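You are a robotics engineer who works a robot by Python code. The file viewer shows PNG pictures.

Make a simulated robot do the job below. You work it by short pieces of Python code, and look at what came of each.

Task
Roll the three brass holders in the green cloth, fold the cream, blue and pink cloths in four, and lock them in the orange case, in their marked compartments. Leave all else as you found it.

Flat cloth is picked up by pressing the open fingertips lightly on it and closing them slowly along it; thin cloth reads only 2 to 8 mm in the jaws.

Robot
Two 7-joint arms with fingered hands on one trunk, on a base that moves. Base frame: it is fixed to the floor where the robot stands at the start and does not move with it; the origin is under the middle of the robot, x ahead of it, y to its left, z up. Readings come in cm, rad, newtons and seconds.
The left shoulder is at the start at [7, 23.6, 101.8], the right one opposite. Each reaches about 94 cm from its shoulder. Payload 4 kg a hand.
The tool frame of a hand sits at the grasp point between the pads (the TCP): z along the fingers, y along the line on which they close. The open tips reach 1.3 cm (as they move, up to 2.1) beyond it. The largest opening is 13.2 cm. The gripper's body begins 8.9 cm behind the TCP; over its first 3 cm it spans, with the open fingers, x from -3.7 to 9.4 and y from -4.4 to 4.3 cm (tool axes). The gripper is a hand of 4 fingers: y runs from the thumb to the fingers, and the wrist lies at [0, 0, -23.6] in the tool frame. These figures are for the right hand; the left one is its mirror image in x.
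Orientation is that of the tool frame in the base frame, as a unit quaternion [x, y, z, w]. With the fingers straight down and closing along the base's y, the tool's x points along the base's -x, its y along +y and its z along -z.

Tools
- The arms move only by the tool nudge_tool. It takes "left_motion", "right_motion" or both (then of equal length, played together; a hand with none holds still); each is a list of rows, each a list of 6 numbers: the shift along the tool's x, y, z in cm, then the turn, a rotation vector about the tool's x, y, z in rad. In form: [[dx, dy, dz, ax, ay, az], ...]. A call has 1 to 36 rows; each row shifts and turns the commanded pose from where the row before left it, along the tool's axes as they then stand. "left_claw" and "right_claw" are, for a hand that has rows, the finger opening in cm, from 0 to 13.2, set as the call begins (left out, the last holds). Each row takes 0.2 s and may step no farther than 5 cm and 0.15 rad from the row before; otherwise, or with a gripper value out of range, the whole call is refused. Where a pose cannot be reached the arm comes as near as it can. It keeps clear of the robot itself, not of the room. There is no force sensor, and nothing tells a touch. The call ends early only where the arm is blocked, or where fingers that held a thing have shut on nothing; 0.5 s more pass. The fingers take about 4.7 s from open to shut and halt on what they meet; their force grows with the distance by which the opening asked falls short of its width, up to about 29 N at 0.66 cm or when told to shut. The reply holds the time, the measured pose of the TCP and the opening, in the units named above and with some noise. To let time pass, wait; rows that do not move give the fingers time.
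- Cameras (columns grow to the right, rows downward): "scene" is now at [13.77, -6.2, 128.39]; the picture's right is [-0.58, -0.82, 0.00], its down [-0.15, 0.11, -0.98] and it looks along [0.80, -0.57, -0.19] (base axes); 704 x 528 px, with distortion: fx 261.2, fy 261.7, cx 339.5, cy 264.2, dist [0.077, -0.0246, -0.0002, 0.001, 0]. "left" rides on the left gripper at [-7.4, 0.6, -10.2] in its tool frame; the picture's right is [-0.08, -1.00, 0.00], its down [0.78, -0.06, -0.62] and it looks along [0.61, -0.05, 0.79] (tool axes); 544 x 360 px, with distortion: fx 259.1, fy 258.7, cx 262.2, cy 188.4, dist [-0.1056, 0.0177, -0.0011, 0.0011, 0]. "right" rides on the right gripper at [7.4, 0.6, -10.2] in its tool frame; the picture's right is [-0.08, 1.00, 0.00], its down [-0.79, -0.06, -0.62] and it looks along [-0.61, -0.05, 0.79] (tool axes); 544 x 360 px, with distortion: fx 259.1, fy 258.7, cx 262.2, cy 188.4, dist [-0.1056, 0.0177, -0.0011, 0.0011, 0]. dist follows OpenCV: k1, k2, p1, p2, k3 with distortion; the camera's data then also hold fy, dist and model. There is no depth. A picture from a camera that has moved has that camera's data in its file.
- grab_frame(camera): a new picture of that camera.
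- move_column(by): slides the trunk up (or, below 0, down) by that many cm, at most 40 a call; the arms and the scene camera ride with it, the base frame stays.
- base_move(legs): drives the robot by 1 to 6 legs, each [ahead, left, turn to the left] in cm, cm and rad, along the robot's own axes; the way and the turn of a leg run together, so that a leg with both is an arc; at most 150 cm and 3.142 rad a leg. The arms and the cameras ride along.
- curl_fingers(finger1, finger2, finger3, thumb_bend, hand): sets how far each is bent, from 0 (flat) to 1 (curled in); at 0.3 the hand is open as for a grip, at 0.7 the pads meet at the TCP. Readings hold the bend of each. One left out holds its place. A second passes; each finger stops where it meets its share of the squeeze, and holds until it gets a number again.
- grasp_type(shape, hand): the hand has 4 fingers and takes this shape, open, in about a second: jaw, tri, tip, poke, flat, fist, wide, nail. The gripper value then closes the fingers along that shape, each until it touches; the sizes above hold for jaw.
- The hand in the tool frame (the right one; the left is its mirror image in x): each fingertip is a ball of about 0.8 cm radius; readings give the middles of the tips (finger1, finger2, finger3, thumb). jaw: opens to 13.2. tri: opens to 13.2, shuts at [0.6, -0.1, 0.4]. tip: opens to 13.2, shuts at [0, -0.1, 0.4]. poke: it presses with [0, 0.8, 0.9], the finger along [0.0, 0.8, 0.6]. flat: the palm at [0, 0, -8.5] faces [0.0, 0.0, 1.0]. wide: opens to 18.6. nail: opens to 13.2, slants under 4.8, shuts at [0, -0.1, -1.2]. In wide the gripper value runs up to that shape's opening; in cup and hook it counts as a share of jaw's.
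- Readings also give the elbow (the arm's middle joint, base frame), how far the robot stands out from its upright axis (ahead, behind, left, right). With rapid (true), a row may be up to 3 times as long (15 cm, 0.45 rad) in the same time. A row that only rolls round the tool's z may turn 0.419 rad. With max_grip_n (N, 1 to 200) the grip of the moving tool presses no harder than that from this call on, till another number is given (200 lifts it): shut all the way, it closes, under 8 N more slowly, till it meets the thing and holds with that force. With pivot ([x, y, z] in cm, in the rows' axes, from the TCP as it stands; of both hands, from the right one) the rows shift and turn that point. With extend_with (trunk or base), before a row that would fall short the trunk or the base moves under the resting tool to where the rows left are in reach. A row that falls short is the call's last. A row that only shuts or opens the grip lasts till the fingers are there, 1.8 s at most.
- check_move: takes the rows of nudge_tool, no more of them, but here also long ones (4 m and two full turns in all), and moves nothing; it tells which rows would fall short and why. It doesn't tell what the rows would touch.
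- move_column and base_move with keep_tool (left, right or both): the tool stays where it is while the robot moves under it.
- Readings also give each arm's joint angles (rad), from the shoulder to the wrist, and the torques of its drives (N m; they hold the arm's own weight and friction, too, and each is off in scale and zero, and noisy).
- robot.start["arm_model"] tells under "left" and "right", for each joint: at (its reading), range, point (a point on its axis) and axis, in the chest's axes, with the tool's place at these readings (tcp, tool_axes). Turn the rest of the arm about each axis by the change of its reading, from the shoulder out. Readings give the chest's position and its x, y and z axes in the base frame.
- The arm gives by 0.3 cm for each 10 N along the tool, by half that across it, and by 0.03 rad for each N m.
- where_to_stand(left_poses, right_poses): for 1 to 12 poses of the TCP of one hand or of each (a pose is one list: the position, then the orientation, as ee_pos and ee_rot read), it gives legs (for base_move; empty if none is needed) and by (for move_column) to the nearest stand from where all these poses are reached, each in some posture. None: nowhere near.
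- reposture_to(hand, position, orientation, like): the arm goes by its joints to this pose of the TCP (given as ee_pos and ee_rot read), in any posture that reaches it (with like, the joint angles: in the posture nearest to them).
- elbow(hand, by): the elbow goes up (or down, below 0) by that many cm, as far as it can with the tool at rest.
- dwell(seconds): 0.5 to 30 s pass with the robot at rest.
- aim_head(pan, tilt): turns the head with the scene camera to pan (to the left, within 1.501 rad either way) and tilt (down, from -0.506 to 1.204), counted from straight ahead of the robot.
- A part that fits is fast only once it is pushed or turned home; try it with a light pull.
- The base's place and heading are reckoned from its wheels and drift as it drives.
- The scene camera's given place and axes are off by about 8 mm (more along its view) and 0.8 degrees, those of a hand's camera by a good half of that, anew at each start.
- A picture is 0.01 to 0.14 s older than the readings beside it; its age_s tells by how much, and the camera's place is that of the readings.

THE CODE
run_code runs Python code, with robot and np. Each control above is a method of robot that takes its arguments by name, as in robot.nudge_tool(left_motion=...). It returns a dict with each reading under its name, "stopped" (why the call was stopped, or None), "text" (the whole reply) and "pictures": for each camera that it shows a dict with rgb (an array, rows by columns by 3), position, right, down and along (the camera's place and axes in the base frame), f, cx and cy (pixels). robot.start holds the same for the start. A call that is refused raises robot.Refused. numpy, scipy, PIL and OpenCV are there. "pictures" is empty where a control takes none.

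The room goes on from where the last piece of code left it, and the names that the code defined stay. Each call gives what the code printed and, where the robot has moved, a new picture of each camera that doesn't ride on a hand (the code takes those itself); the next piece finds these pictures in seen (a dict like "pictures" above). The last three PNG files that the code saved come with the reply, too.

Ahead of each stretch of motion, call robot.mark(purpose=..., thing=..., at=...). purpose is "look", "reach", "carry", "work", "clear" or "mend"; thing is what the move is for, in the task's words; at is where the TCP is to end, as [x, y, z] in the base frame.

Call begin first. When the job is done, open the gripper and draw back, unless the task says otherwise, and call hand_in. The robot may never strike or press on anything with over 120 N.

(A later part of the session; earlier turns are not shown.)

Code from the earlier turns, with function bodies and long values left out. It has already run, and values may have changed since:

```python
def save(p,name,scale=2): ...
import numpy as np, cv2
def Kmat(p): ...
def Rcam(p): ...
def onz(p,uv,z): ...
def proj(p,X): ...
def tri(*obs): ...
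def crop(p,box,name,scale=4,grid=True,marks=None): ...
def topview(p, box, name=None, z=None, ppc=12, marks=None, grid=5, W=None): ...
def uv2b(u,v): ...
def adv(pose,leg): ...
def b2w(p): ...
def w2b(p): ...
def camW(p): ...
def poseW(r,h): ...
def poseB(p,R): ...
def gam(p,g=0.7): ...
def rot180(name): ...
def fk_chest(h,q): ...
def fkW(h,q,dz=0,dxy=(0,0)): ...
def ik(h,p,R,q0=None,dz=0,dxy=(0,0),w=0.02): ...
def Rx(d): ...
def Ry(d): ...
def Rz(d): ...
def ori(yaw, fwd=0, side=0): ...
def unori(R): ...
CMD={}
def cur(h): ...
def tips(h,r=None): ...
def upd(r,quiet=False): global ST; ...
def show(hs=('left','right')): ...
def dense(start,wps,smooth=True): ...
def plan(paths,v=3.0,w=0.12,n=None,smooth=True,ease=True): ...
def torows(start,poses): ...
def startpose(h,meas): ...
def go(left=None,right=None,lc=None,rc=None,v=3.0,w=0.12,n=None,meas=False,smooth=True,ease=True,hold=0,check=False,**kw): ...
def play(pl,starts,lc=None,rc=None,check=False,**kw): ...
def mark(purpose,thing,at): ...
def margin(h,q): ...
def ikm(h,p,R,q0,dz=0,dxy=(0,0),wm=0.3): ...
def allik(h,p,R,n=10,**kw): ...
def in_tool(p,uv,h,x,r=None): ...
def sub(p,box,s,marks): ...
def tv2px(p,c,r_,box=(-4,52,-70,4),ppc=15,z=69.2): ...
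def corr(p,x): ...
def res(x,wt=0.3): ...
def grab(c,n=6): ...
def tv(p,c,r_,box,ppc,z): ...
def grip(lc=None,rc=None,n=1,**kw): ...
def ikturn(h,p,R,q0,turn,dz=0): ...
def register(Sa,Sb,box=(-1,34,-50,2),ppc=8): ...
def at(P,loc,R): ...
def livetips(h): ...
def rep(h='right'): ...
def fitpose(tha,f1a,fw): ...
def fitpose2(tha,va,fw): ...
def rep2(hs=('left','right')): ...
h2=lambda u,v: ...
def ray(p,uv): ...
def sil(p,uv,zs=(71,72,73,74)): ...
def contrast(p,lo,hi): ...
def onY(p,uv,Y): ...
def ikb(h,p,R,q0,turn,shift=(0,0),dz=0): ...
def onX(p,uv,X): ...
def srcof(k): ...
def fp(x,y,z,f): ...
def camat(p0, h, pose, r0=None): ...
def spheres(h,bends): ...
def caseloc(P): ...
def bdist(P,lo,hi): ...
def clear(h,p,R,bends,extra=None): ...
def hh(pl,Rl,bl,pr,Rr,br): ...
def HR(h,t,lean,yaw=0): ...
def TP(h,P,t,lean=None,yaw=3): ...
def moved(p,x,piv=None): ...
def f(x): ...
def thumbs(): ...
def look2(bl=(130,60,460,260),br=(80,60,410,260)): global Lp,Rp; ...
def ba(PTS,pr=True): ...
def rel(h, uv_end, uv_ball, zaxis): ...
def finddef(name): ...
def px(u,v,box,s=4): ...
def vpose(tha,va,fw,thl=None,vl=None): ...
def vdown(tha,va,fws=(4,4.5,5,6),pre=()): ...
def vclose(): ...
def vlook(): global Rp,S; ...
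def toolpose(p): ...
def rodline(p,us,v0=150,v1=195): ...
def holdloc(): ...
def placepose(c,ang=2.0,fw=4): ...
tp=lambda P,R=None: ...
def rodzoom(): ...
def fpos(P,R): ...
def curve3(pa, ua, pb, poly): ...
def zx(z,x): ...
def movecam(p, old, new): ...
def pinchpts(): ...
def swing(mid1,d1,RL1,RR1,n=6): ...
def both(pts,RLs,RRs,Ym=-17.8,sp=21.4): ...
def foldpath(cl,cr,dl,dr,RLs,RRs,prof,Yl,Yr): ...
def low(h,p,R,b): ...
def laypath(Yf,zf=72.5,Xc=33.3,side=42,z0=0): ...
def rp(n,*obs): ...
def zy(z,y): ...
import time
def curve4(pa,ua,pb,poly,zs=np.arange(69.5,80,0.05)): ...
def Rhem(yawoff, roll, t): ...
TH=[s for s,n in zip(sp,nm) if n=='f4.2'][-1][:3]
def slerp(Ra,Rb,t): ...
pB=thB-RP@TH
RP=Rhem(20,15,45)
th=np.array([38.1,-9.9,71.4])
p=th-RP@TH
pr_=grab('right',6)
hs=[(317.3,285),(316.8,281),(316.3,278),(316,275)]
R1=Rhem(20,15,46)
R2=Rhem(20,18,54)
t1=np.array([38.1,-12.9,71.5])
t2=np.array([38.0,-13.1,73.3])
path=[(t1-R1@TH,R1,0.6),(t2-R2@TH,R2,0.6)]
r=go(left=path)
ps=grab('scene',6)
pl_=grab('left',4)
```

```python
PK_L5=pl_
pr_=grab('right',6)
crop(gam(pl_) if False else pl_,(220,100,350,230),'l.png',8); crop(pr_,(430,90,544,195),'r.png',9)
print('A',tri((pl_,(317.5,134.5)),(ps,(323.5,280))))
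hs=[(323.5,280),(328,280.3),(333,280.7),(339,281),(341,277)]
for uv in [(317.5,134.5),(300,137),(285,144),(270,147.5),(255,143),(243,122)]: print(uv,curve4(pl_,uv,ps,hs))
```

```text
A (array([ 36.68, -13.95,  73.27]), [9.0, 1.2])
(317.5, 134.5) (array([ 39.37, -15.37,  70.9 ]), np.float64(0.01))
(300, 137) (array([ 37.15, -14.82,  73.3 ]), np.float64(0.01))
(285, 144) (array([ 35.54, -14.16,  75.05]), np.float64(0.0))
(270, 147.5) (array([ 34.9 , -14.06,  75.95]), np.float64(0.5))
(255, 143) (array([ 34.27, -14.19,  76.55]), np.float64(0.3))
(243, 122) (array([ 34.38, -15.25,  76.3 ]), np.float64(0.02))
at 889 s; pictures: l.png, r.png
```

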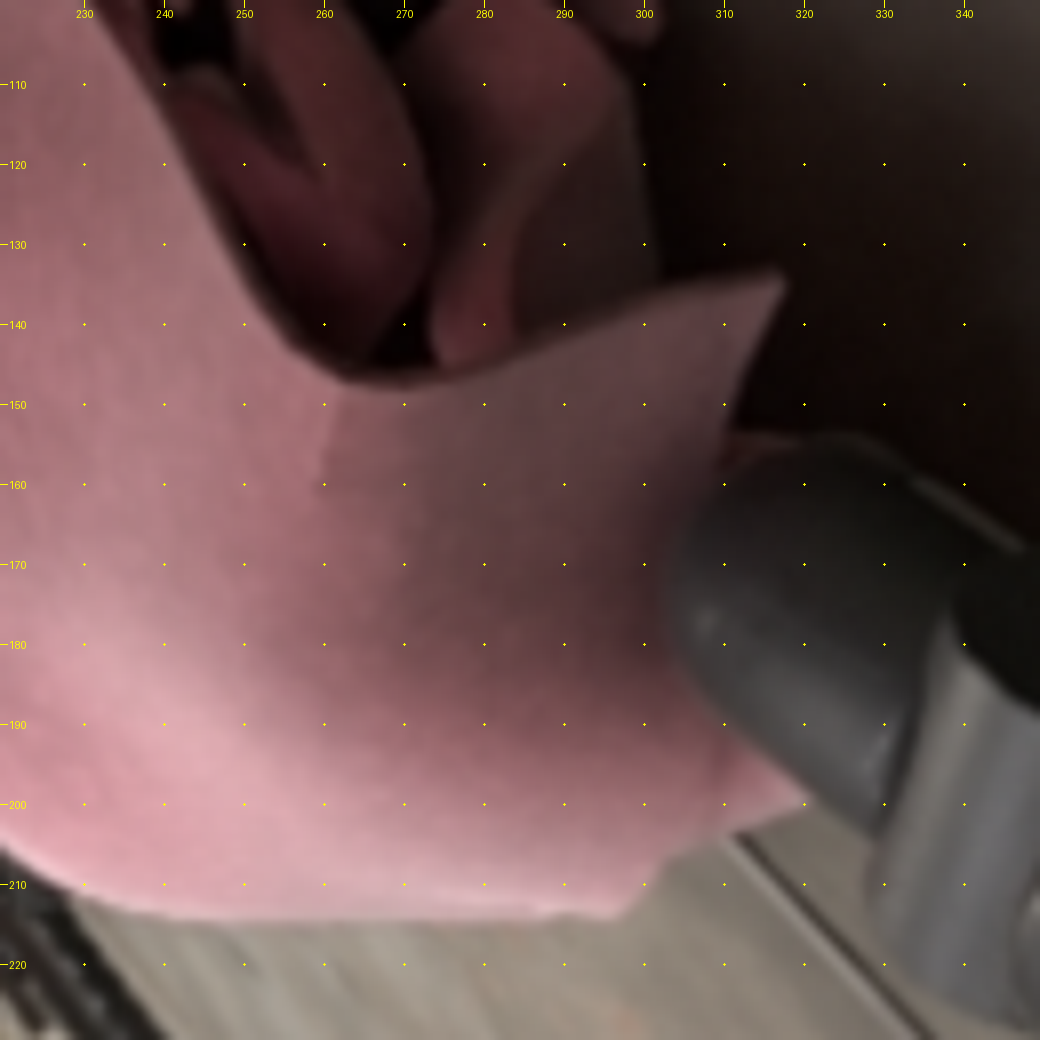

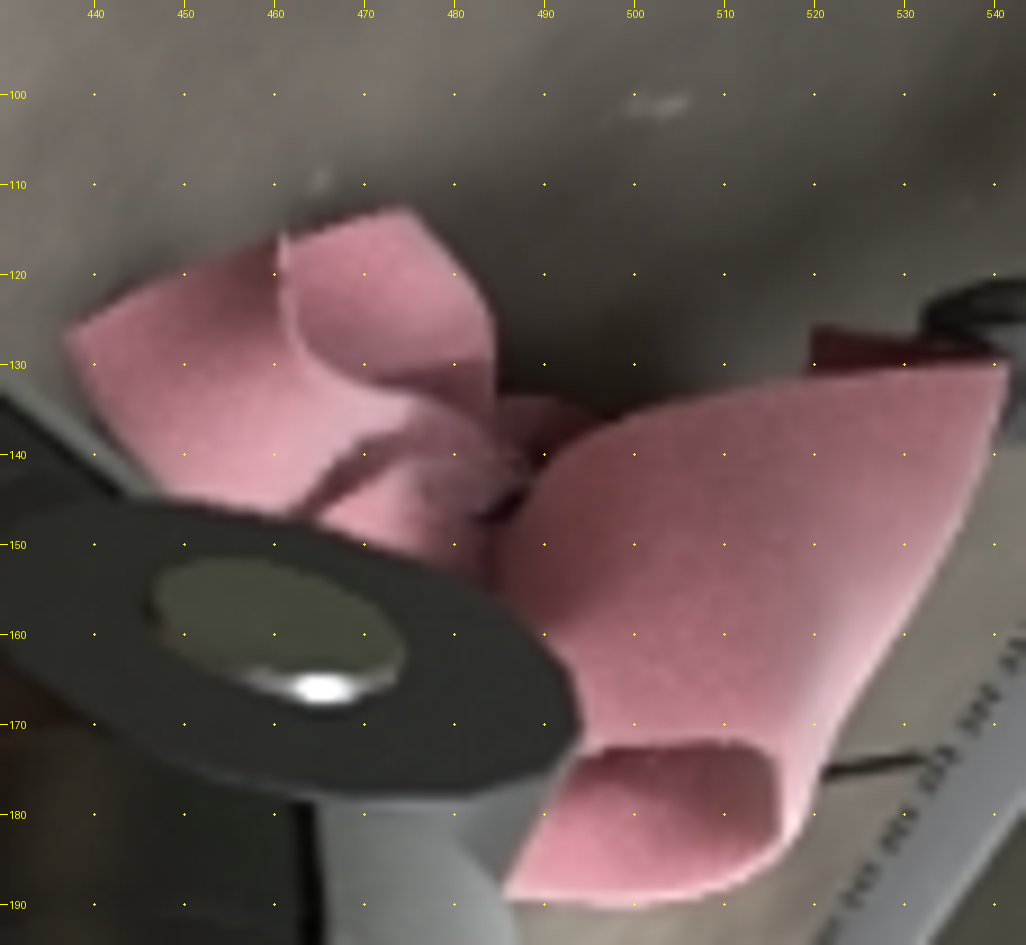

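```python
p=CMD['left'][0] if isinstance(CMD['left'],(tuple,list)) else None
print(p)
R3=Rhem(20,18,50)
p3=np.array([38.3,-15.6,75.2])
mark('reach','pink cloth',p3)
r=go(left=[(p3,R3,0.3)],lc=0,n=4,hold=14,max_grip_n=12); rep2()
ps=grab('scene',6); pl_=grab('left',4)
save(pl_,'l.png',2); crop(ps,(280,240,360,300),'s.png',12); print(np.round(livetips('left'),2), r['left_bend'])
```

```text
[ 37.73 -14.61  75.68]
left cmd z 75.20 meas [ 38.4  -15.77  75.7 ] [179.3  27.1 -47.1] w 5.73 tau [20.0, 2.78, 5.44, 0.36, 0.15, -0.44, 0.1] tips z [76.33 77.29 77.64 71.57]
right cmd z 86.00 meas [ 29.99 -50.05  86.12] [2.3 0.1 7.6] w 4.86 tau [22.08, -2.47, 7.15, -2.88, 0.2, 0.12, -0.12] tips z [86.11 86.19 86.28 85.58]
[[ 36.55 -16.84  74.4 ]
 [ 38.65 -16.14  75.1 ]
 [ 40.66 -15.25  75.6 ]
 [ 38.61 -12.33  71.1 ]] [0.61, 0.6, 0.62, 0.45]
at 894 s; pictures: scene, l.png, s.png
```

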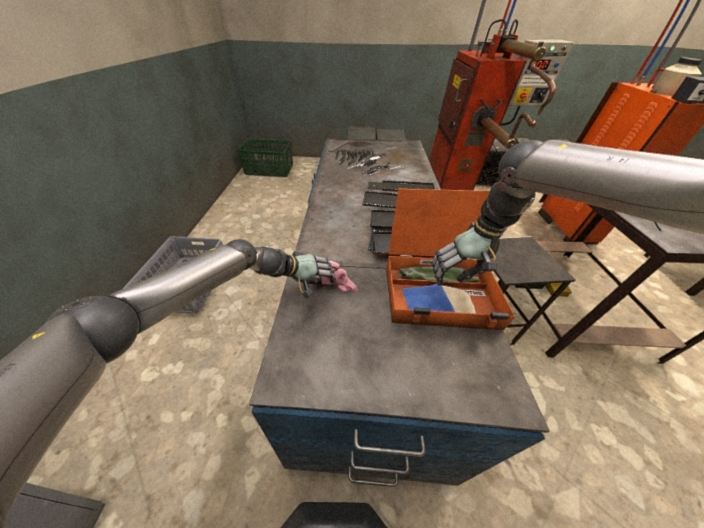

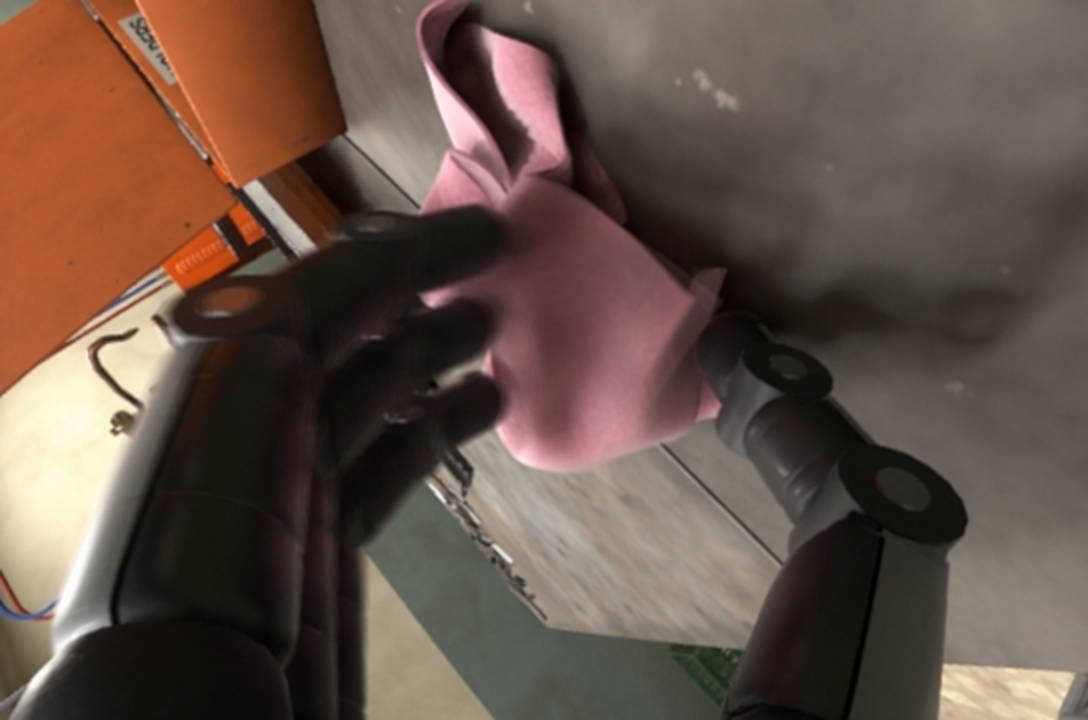

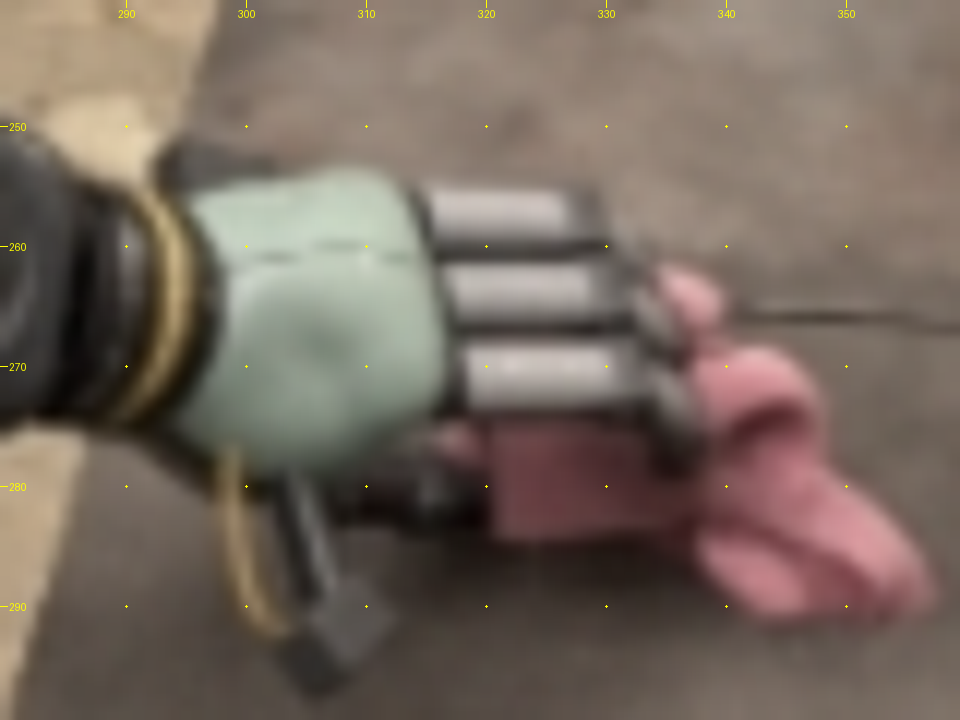

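```python
time.sleep(2)
r=robot.grab_frame(camera='left'); print({k:r[k] for k in r if k.startswith('left') and ('bend' in k or 'open' in k or 'ee_pos' in k or 'claw' in k)})
ps=grab('scene',6); pl_=grab('left',4)
save(pl_,'l.png',2); crop(ps,(280,240,360,300),'s.png',12); print(np.round(livetips('left'),2))
```

```text
{}
[[ 36.4  -16.25  74.1 ]
 [ 38.5  -15.55  74.8 ]
 [ 40.51 -14.66  75.5 ]
 [ 38.52 -13.13  72.3 ]]
at 895 s; pictures: scene, l.png, s.png
```

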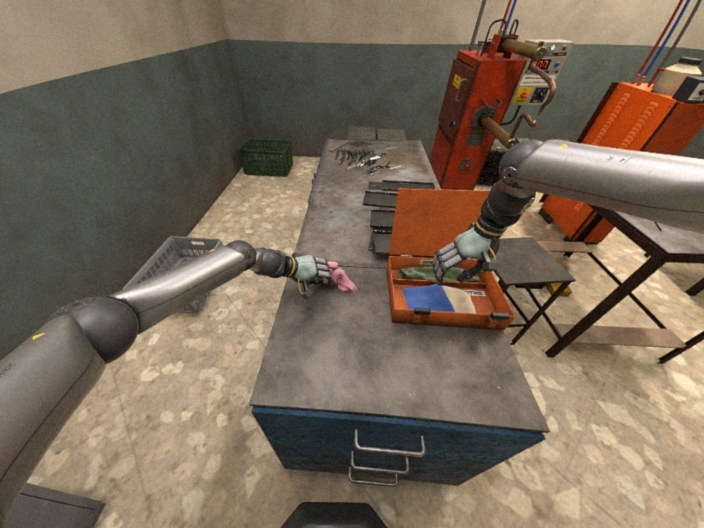

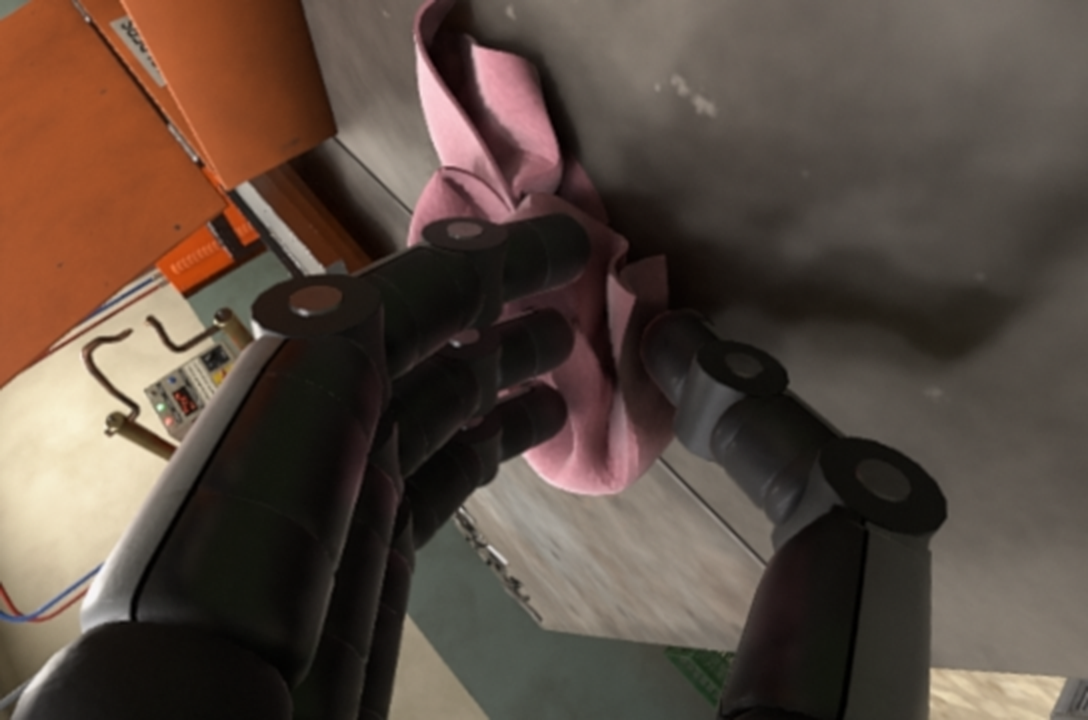

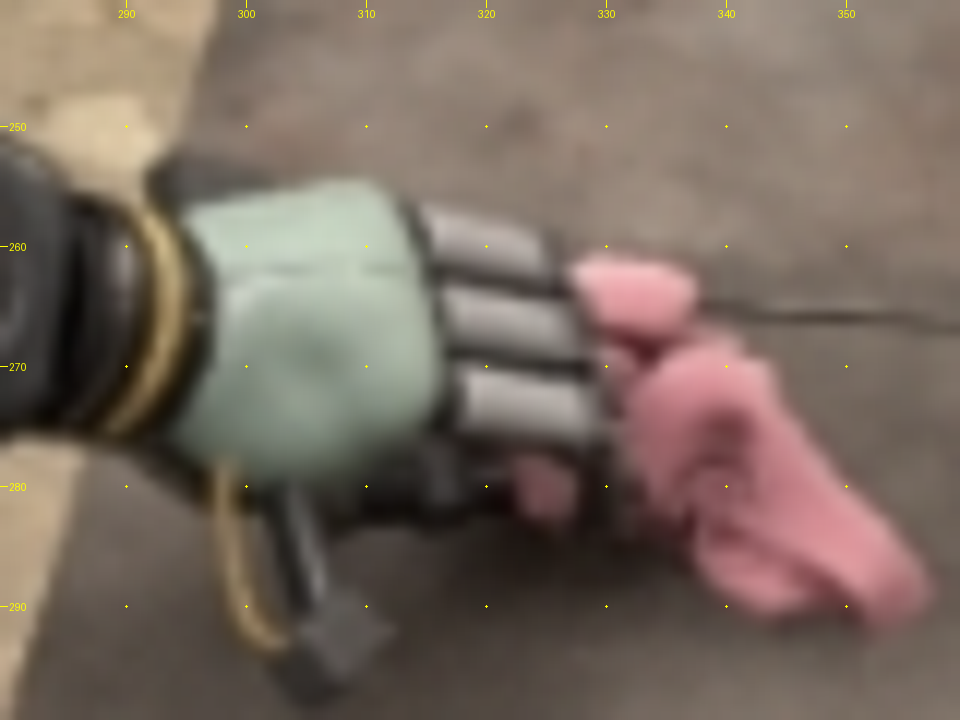

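```python
r=grip(lc=0,n=3); rep2(); print(r['left_bend'])
pl_=grab('left',4); save(pl_,'l.png',2)
```

```text
left cmd z 75.20 meas [ 38.31 -15.52  75.24] [179.6  26.9 -46.8] w 2.05 tau [24.42, 0.56, 8.96, 2.48, 1.42, 0.47, 0.11] tips z [74.1  74.69 75.57 72.3 ]
right cmd z 86.00 meas [ 30.02 -50.03  86.11] [2.3 0.1 7.6] w 4.86 tau [22.19, -2.66, 7.27, -2.38, 0.22, 0.18, -0.12] tips z [86.1  86.18 86.27 85.57]
[0.74, 0.74, 0.74, 0.53]
at 896 s; pictures: scene, l.png
```

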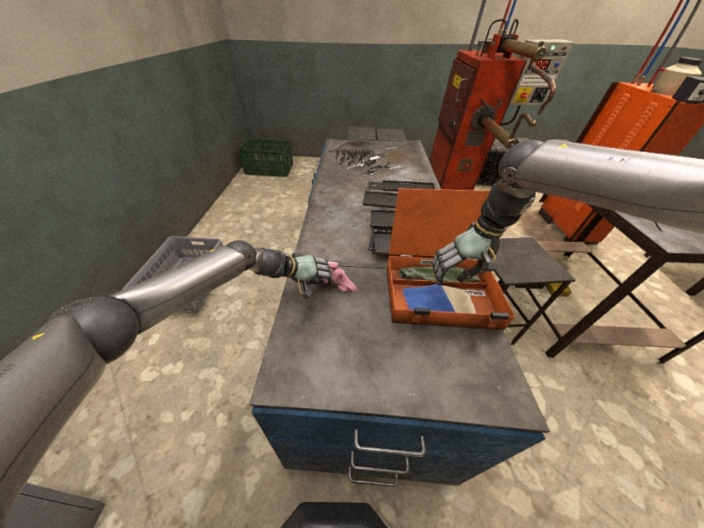

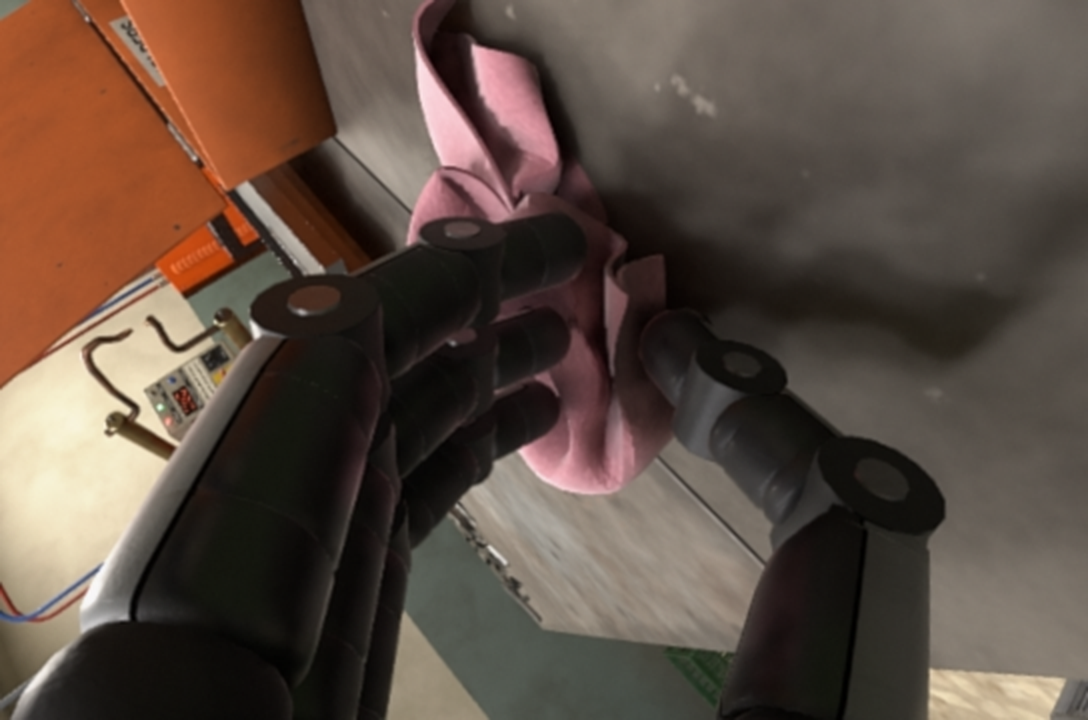

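```python
r=robot.curl_fingers(finger1=0.74,finger2=0.76,finger3=0.74,thumb_bend=0.76,hand='left'); upd(r); rep2(); print(r['left_bend'])
time.sleep(1)
pl_=grab('left',4); save(pl_,'l.png',2); print(np.round(livetips('left'),2))
```

```text
left cmd z 75.20 meas [ 38.31 -15.53  75.24] [179.6  26.9 -46.8] w 1.34 tau [24.33, 0.76, 8.71, 2.35, 1.5, 0.6, -0.09] tips z [74.5  75.38 76.1  73.9 ]
right cmd z 86.00 meas [ 30.02 -50.03  86.11] [2.3 0.1 7.6] w 4.86 tau [22.09, -2.39, 7.19, -2.55, 0.2, 0.13, -0.1] tips z [86.1  86.18 86.27 85.57]
[0.73, 0.72, 0.72, 0.66]
[[ 36.35 -16.38  74.5 ]
 [ 38.56 -16.18  75.5 ]
 [ 40.54 -14.97  76.  ]
 [ 38.49 -14.79  74.2 ]]
at 897 s; pictures: scene, l.png
```

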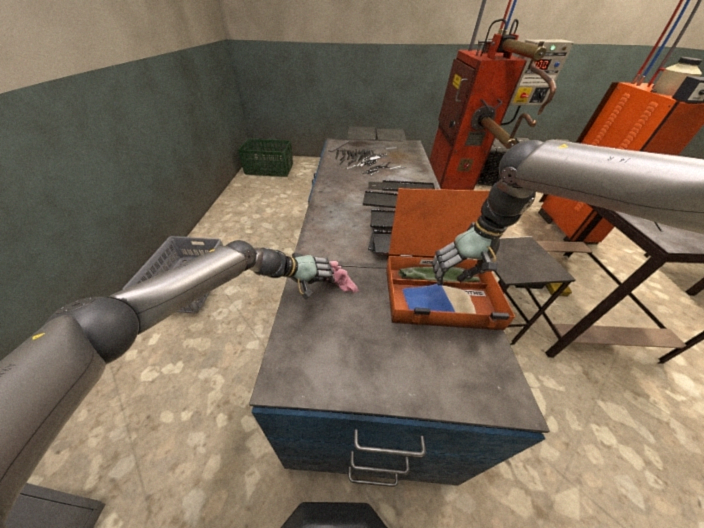

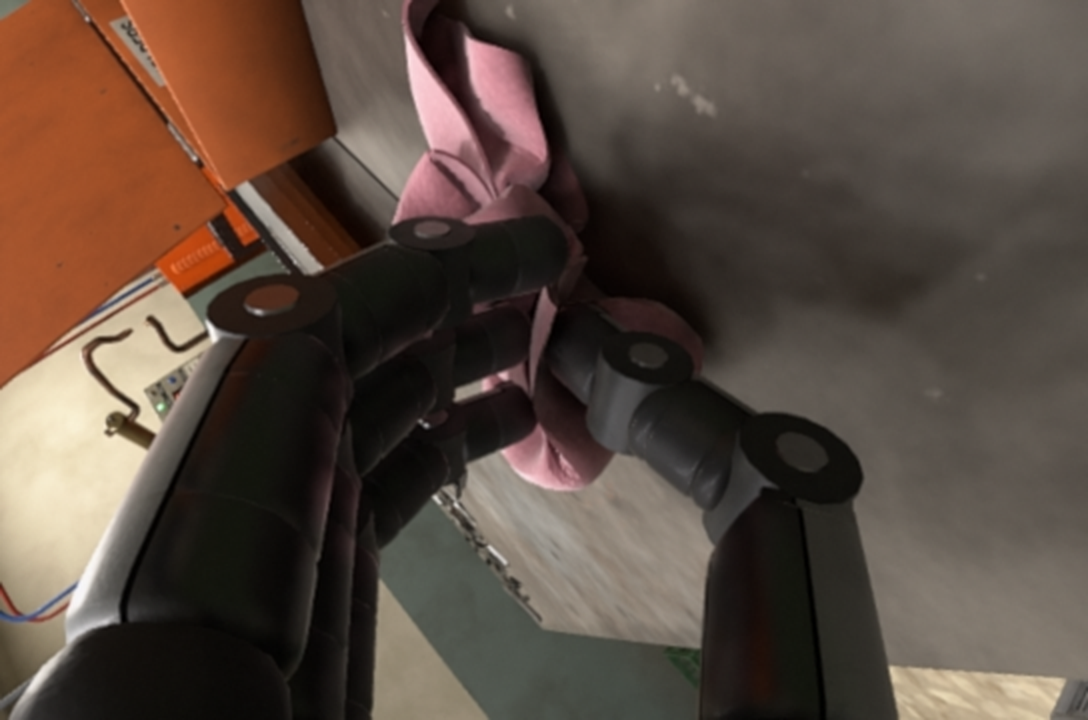

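```python
out=[]
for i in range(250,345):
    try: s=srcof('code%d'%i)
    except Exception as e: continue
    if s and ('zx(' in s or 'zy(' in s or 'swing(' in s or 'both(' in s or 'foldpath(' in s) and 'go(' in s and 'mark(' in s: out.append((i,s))
print([i for i,s in out])
for i,s in out[-14:]: print('#####',i); print(s)
```

```text
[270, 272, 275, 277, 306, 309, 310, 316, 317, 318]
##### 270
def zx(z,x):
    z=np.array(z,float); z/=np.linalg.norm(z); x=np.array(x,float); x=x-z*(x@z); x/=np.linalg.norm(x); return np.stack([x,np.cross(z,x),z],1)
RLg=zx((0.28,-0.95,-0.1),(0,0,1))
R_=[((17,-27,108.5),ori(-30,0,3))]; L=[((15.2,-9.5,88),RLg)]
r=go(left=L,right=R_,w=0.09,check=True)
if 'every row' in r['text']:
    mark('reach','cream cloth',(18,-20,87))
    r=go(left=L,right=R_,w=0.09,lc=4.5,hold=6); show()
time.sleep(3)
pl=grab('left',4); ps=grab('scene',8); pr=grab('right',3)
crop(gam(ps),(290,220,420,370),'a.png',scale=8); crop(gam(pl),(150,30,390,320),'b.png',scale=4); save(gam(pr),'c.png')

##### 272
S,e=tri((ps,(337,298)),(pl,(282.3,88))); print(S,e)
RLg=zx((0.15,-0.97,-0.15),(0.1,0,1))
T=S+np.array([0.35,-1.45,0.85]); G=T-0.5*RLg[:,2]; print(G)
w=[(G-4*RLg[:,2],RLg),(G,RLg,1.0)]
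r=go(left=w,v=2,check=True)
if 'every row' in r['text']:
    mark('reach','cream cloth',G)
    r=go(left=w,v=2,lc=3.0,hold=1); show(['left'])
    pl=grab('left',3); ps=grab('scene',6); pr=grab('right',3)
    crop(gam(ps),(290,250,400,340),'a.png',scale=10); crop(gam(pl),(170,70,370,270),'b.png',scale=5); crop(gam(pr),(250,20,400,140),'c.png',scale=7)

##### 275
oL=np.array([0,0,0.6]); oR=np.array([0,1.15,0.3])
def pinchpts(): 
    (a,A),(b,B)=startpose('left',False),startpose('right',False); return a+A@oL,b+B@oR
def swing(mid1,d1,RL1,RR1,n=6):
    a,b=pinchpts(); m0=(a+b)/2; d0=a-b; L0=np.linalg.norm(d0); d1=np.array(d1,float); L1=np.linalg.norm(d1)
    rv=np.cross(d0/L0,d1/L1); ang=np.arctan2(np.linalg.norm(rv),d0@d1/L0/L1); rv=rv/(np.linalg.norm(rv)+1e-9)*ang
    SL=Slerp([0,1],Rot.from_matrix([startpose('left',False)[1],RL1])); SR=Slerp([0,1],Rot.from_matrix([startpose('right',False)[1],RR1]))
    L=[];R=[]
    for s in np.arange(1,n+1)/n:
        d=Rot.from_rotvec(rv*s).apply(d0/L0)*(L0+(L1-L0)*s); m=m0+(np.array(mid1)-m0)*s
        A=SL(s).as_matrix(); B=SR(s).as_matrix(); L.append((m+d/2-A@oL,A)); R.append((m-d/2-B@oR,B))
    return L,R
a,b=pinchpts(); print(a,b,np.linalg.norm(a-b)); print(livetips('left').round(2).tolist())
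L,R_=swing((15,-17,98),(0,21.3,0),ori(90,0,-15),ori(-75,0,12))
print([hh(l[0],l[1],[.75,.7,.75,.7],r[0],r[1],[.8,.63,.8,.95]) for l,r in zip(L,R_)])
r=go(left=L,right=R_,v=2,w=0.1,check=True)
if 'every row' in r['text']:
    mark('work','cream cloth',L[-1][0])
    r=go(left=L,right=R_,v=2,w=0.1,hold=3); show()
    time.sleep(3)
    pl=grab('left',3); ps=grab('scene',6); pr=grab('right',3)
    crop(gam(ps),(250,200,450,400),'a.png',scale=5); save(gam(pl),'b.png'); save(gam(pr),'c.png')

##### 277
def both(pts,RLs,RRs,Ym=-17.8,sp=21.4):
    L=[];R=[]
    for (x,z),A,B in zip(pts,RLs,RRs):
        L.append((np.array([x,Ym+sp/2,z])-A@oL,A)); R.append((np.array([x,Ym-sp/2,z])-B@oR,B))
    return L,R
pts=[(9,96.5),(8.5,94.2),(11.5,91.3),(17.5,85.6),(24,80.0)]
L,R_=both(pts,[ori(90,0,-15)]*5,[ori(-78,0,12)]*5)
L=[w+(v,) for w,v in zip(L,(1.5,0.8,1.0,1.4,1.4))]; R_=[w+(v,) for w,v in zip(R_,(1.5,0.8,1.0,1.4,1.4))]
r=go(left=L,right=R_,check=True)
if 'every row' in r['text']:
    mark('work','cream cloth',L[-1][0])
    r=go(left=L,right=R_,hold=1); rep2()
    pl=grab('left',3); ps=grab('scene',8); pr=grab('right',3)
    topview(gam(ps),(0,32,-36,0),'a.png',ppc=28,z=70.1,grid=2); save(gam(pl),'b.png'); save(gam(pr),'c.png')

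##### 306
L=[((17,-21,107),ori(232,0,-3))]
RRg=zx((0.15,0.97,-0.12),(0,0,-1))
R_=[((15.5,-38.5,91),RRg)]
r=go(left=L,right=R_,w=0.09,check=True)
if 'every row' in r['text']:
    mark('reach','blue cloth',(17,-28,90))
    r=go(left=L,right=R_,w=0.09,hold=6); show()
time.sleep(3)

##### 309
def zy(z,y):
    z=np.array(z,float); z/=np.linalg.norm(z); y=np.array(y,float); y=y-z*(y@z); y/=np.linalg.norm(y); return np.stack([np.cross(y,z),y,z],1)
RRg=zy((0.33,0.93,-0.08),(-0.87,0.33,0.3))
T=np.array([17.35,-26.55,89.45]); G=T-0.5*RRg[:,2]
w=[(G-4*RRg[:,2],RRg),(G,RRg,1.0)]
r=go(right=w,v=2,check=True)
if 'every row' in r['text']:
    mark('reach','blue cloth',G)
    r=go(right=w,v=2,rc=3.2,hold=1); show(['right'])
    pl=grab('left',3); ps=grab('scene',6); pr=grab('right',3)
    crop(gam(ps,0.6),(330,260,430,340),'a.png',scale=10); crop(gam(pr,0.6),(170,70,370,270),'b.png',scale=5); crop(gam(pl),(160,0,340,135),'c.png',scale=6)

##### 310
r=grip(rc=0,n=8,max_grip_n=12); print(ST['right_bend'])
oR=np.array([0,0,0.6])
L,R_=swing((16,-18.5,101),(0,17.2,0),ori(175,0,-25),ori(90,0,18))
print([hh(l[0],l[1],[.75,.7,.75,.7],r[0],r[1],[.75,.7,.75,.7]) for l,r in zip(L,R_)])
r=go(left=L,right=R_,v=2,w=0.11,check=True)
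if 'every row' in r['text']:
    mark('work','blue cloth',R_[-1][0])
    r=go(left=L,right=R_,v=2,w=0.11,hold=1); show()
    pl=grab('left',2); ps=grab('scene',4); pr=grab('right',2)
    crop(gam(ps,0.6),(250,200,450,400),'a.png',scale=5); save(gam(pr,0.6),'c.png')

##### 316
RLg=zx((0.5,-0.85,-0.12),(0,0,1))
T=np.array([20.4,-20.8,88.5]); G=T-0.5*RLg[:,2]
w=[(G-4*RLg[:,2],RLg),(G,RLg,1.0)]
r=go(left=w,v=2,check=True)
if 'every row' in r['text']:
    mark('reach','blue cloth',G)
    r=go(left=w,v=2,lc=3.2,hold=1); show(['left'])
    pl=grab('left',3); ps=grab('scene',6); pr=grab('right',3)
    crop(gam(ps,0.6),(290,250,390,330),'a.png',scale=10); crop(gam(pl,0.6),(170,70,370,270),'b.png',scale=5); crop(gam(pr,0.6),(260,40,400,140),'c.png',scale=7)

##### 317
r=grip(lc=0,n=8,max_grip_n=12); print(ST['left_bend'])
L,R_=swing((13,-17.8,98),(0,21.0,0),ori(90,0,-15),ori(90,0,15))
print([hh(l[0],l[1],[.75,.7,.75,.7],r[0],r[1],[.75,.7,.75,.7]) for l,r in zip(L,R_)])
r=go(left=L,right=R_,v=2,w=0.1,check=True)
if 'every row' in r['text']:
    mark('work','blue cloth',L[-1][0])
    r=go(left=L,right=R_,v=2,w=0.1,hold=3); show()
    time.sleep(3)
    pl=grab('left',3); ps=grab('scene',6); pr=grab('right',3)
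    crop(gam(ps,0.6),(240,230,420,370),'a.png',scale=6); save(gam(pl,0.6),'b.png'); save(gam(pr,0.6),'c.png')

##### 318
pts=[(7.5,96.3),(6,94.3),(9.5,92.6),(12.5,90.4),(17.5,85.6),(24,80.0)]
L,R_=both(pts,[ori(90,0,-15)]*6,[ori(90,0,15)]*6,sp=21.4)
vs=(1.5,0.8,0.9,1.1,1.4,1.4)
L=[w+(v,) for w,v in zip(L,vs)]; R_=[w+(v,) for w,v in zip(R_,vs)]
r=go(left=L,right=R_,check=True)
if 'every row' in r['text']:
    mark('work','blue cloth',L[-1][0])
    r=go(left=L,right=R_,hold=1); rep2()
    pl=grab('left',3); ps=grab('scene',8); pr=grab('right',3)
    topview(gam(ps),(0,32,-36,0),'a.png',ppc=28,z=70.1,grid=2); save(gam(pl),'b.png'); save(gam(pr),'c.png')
at 897 s; pictures: none, as the robot has not moved
```

```python
RRg=zx((0.15,0.97,-0.12),(0,0,-1))
pL0,RL0=startpose('left',False); pR0,RR0=startpose('right',False)
RLh=ori(180,0,-5)
L=[(pL0+[-1,0,6],slerp(RL0,RLh,0.15),1.2),(np.array([29,-18,95]),slerp(RL0,RLh,0.6),2.0),(np.array([17,-21,107]),RLh,2.0)]
R_=[(pR0+[-3,1,3],slerp(RR0,RRg,0.15),1.2),(np.array([19,-45,92]),slerp(RR0,RRg,0.6),2.0),(np.array([14.5,-40,91]),RRg,2.0)]
for w in R_: print(clear('right',w[0],w[1],[.55]*4))
r=go(left=L,right=R_,w=0.1,check=True); print(r['text'][:100])
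if 'every row' in r['text']:
    mark('carry','pink cloth',L[-1][0])
    r=go(left=L,right=R_,w=0.1,rc=4.5,hold=4); show()
    time.sleep(3)
    pl_=grab('left',3); ps=grab('scene',8); pr_=grab('right',3)
    crop(gam(ps),(280,200,420,370),'a.png',scale=7); save(gam(pr_),'b.png'); save(gam(pl_),'c.png')
```

```text
{'div': (18.8, 'f4.2'), 'back': (21.8, 'f4.2'), 'lw': (14.9, 'f1.2'), 'rw': (17.4, 'f4.1'), 'front': (10.5, 'f4.2'), 'lid': (21.1, 'f3.2')}
{'div': (25.0, 'f4.1'), 'back': (28.2, 'f4.1'), 'lw': (16.9, 'f4.2'), 'rw': (22.1, 'f4.0'), 'front': (13.7, 'f4.2'), 'lid': (27.7, 'f4.1')}
{'div': (27.1, 'f4.1'), 'back': (30.7, 'f4.0'), 'lw': (15.4, 'f4.2'), 'rw': (18.8, 'wrist'), 'front': (13.1, 'cam'), 'lid': (30.4, 'f4.0')}
23 rows: every row is in reach
left fingertips at the last pose, as now bent (base frame): [[65.8, -31.9, 106.9], [67.3, -30.0, 106.8], [67.7, -27.7, 106.8], [65.5, -29.3, 106.7]]
right fingertips at the last pose, as now bent (base frame): [[80.3, -43.2, 88.7], [80.1, -43.1, 90.9], [79.9, -43.0, 93.2], [83.5, -38.2, 91.0]]
every row is in reach
left fingertips at the last pose, as now bent (base frame): [[65.8, -31.9, 106
left [ 17.02 -20.94 106.97] [179.9  -0.2  -4.8] w 1.02 q [2.311, 0.105, -1.998, 1.447, -1.237, 0.798, 1.272] tau [19.45, 3.72, 6.99, -4.95, 0.37, 0.01, -0.05]
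   tips [[14.71, -21.06, 106.89], [17.08, -21.88, 106.66], [19.34, -21.03, 106.93], [17.08, -20.08, 106.5]] bend [0.74, 0.7, 0.74, 0.69]
right [ 14.56 -39.86  91.06] [88.9  8.6 82.9] w 4.54 q [1.511, 1.332, -2.152, 1.859, 0.227, 0.81, -0.414] tau [11.85, 1.03, 8.57, 1.55, 1.5, 0.51, -0.11]
   tips [[11.55, -39.08, 88.71], [11.64, -38.96, 90.99], [11.63, -38.6, 93.33], [17.84, -39.96, 90.97]] bend [0.56, 0.56, 0.56, 0.56]
t 903.8 chest z 116.02
at 907 s; pictures: scene, a.png, b.png, c.png
```

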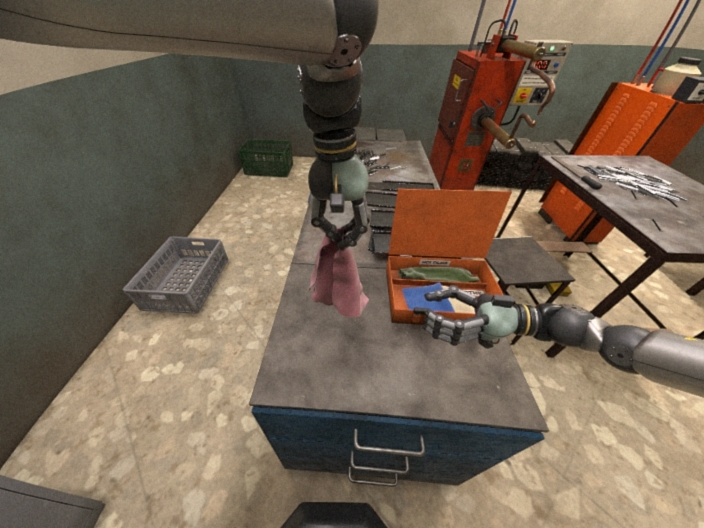

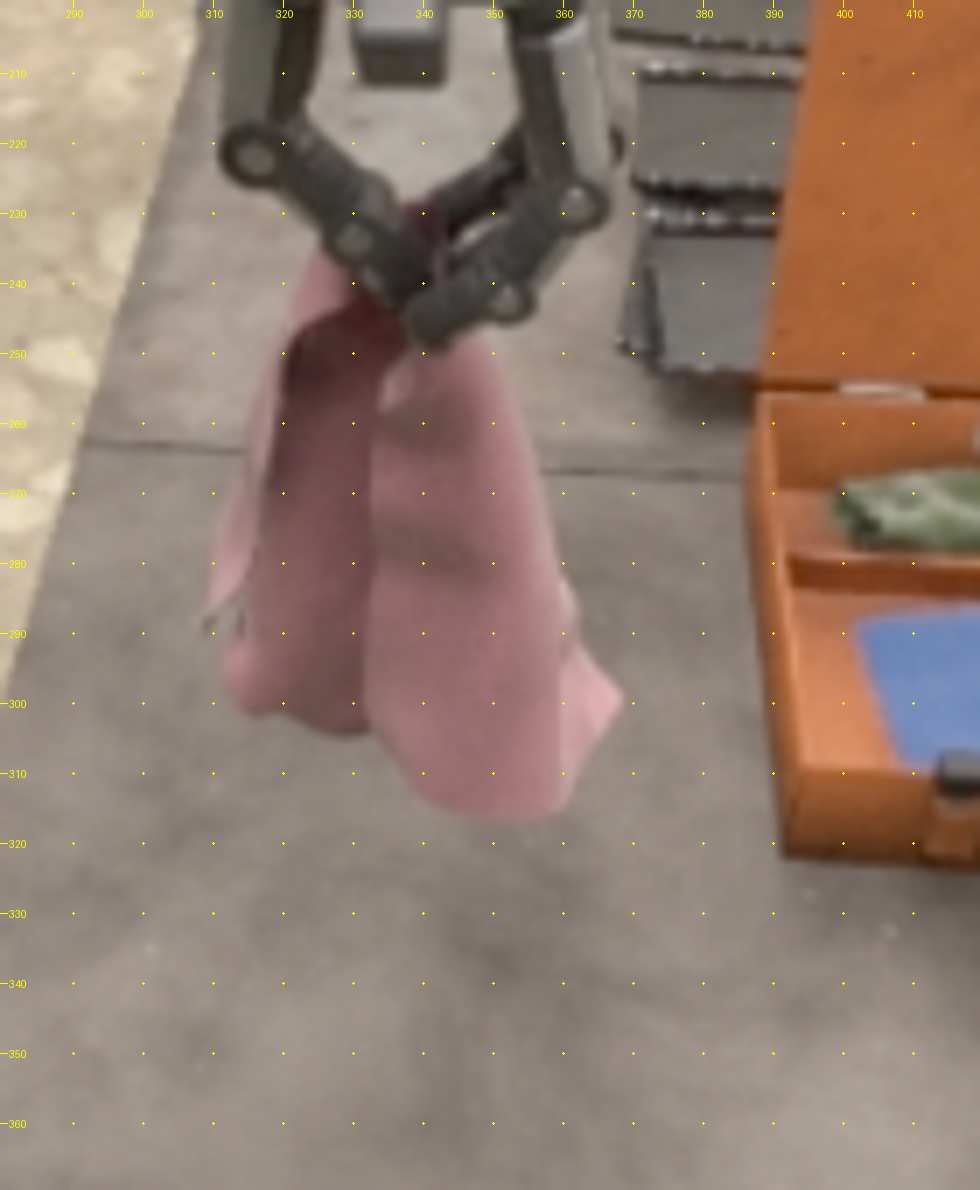

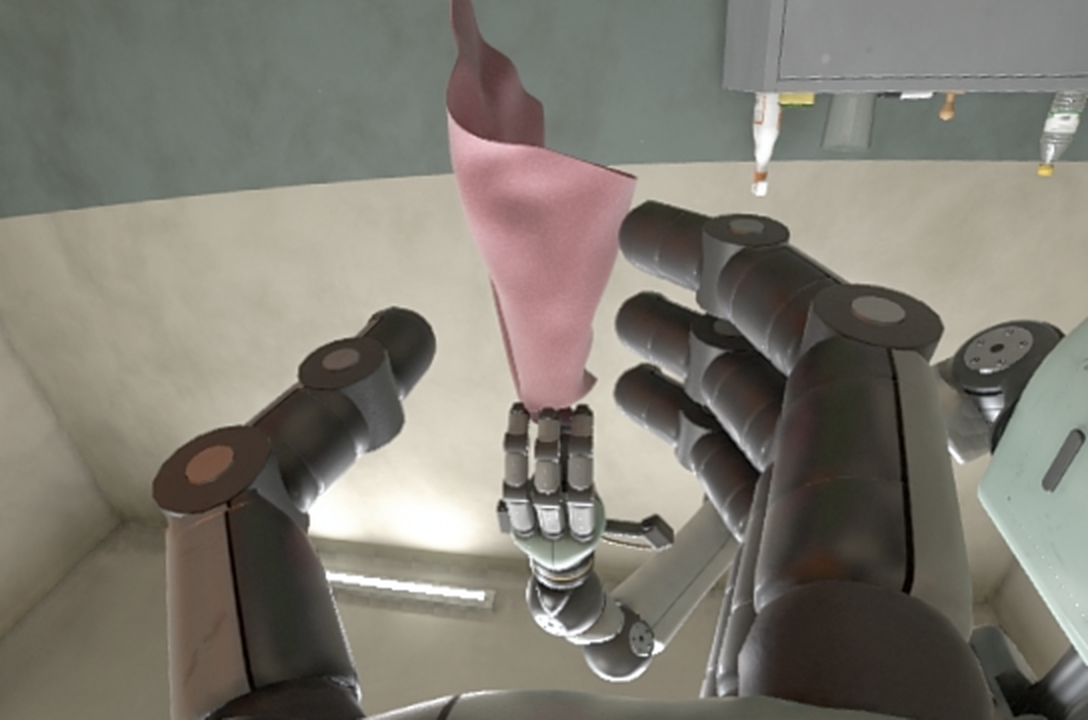

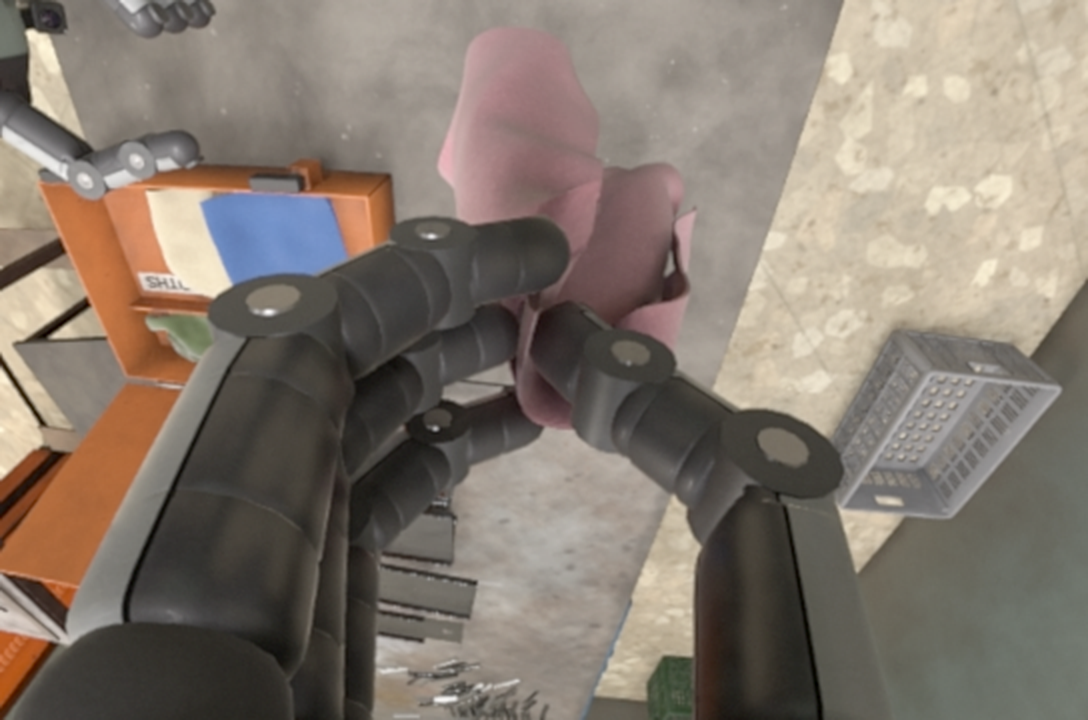

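```python
H1=(pl_,ps,pr_)
crop(gam(pr_,0.8),(200,0,340,215),'b.png',scale=5); crop(gam(pl_,0.8),(205,0,365,170),'c.png',scale=6)
for a,b_ in [((318,89),(350,316.5)),((318,89),(332,303)),((224,52),(368,299)),((318,89),(340,313))]:
    print(tri((pr_,a),(ps,b_)))
print(tri((pl_,(220,81)),(ps,(368,299))),tri((pl_,(348,104)),(ps,(308,290))),tri((pl_,(265,15)),(ps,(350,316.5))))
```

```text
(array([ 11.43, -23.26,  90.41]), [0.3, 0.1])
(array([ 12.16, -19.2 ,  91.84]), [9.4, 5.1])
(array([ 19.66, -27.34,  86.25]), [1.9, 0.7])
(array([ 11.52, -21.1 ,  90.93]), [1.6, 0.8])
(array([ 17.89, -27.2 ,  88.65]), [0.1, 0.0]) (array([ 18.58, -13.14,  89.55]), [1.2, 0.5]) (array([ 11.18, -22.99,  90.65]), [3.0, 1.3])
at 907 s; pictures: b.png, c.png
```

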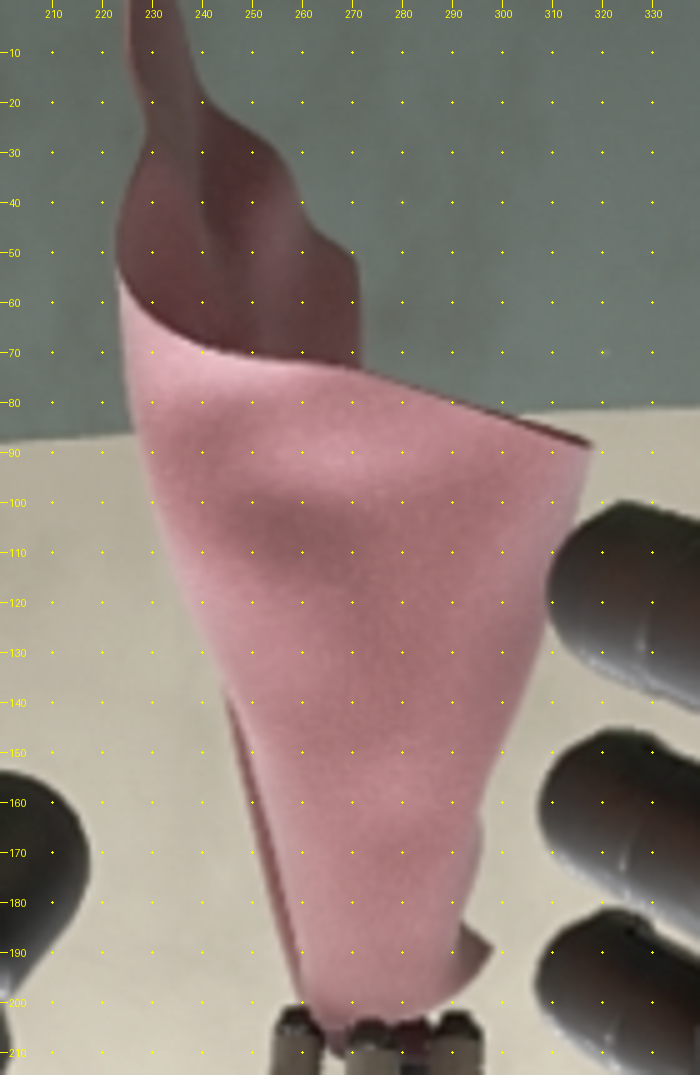

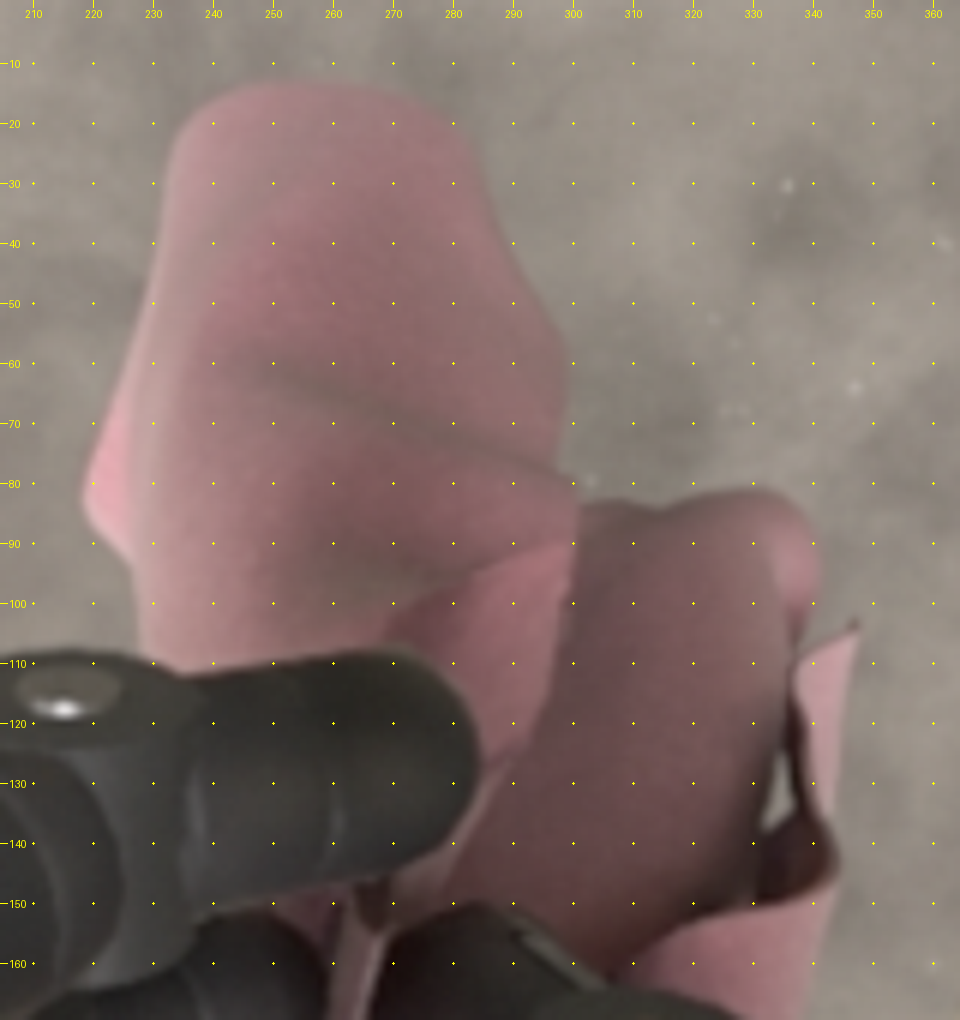

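```python
print('S1',tri((pl_,(298.5,57)),(ps,(332,302))))
print('A',tri((pl_,(300,89.5)),(ps,(334.5,258))),tri((pl_,(300,89.5)),(ps,(334.5,258)),(pr_,(298,189))))
print('mid',tri((pl_,(305,83)),(ps,(329,305))),tri((pl_,(330,81)),(ps,(315,302))),tri((pl_,(341,93)),(ps,(311,296))))
print('midR',tri((pl_,(330,81)),(ps,(315,302)),(pr_,(270,50))))
for uv in [(230,0),(240,20),(255,29),(262,45),(270,50),(229,26)]: print(uv,np.round(onY(pr_,uv,-20),1),np.round(onY(pr_,uv,-15),1))
crop(contrast(ps) if False else ps,(295,240,380,330),'a.png',scale=11)
```

```text
S1 (array([ 14.27, -19.23,  91.2 ]), [0.8, 0.3])
A (array([ 13.55, -19.79, 104.79]), [0.7, 0.2]) (array([ 13.72, -19.77, 104.55]), [2.4, 0.4, 0.5])
mid (array([ 18.01, -17.87,  85.21]), [0.9, 0.5]) (array([ 16.98, -15.03,  87.27]), [2.1, 1.0]) (array([ 17.85, -13.89,  88.33]), [1.1, 0.5])
midR (array([ 17.2 , -14.96,  86.86]), [2.3, 1.1, 0.5])
(230, 0) [ 20.4 -20.   81.4] [ 21.7 -15.   80.8]
(240, 20) [ 19.6 -20.   83.4] [ 20.7 -15.   83.1]
(255, 29) [ 18.  -20.   84.4] [ 19.  -15.   84.3]
(262, 45) [ 17.4 -20.   86. ] [ 18.2 -15.   86.2]
(270, 50) [ 16.6 -20.   86.6] [ 17.2 -15.   86.8]
(229, 26) [ 20.8 -20.   83.8] [ 22.2 -15.   83.6]
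at 907 s; pictures: a.png
```

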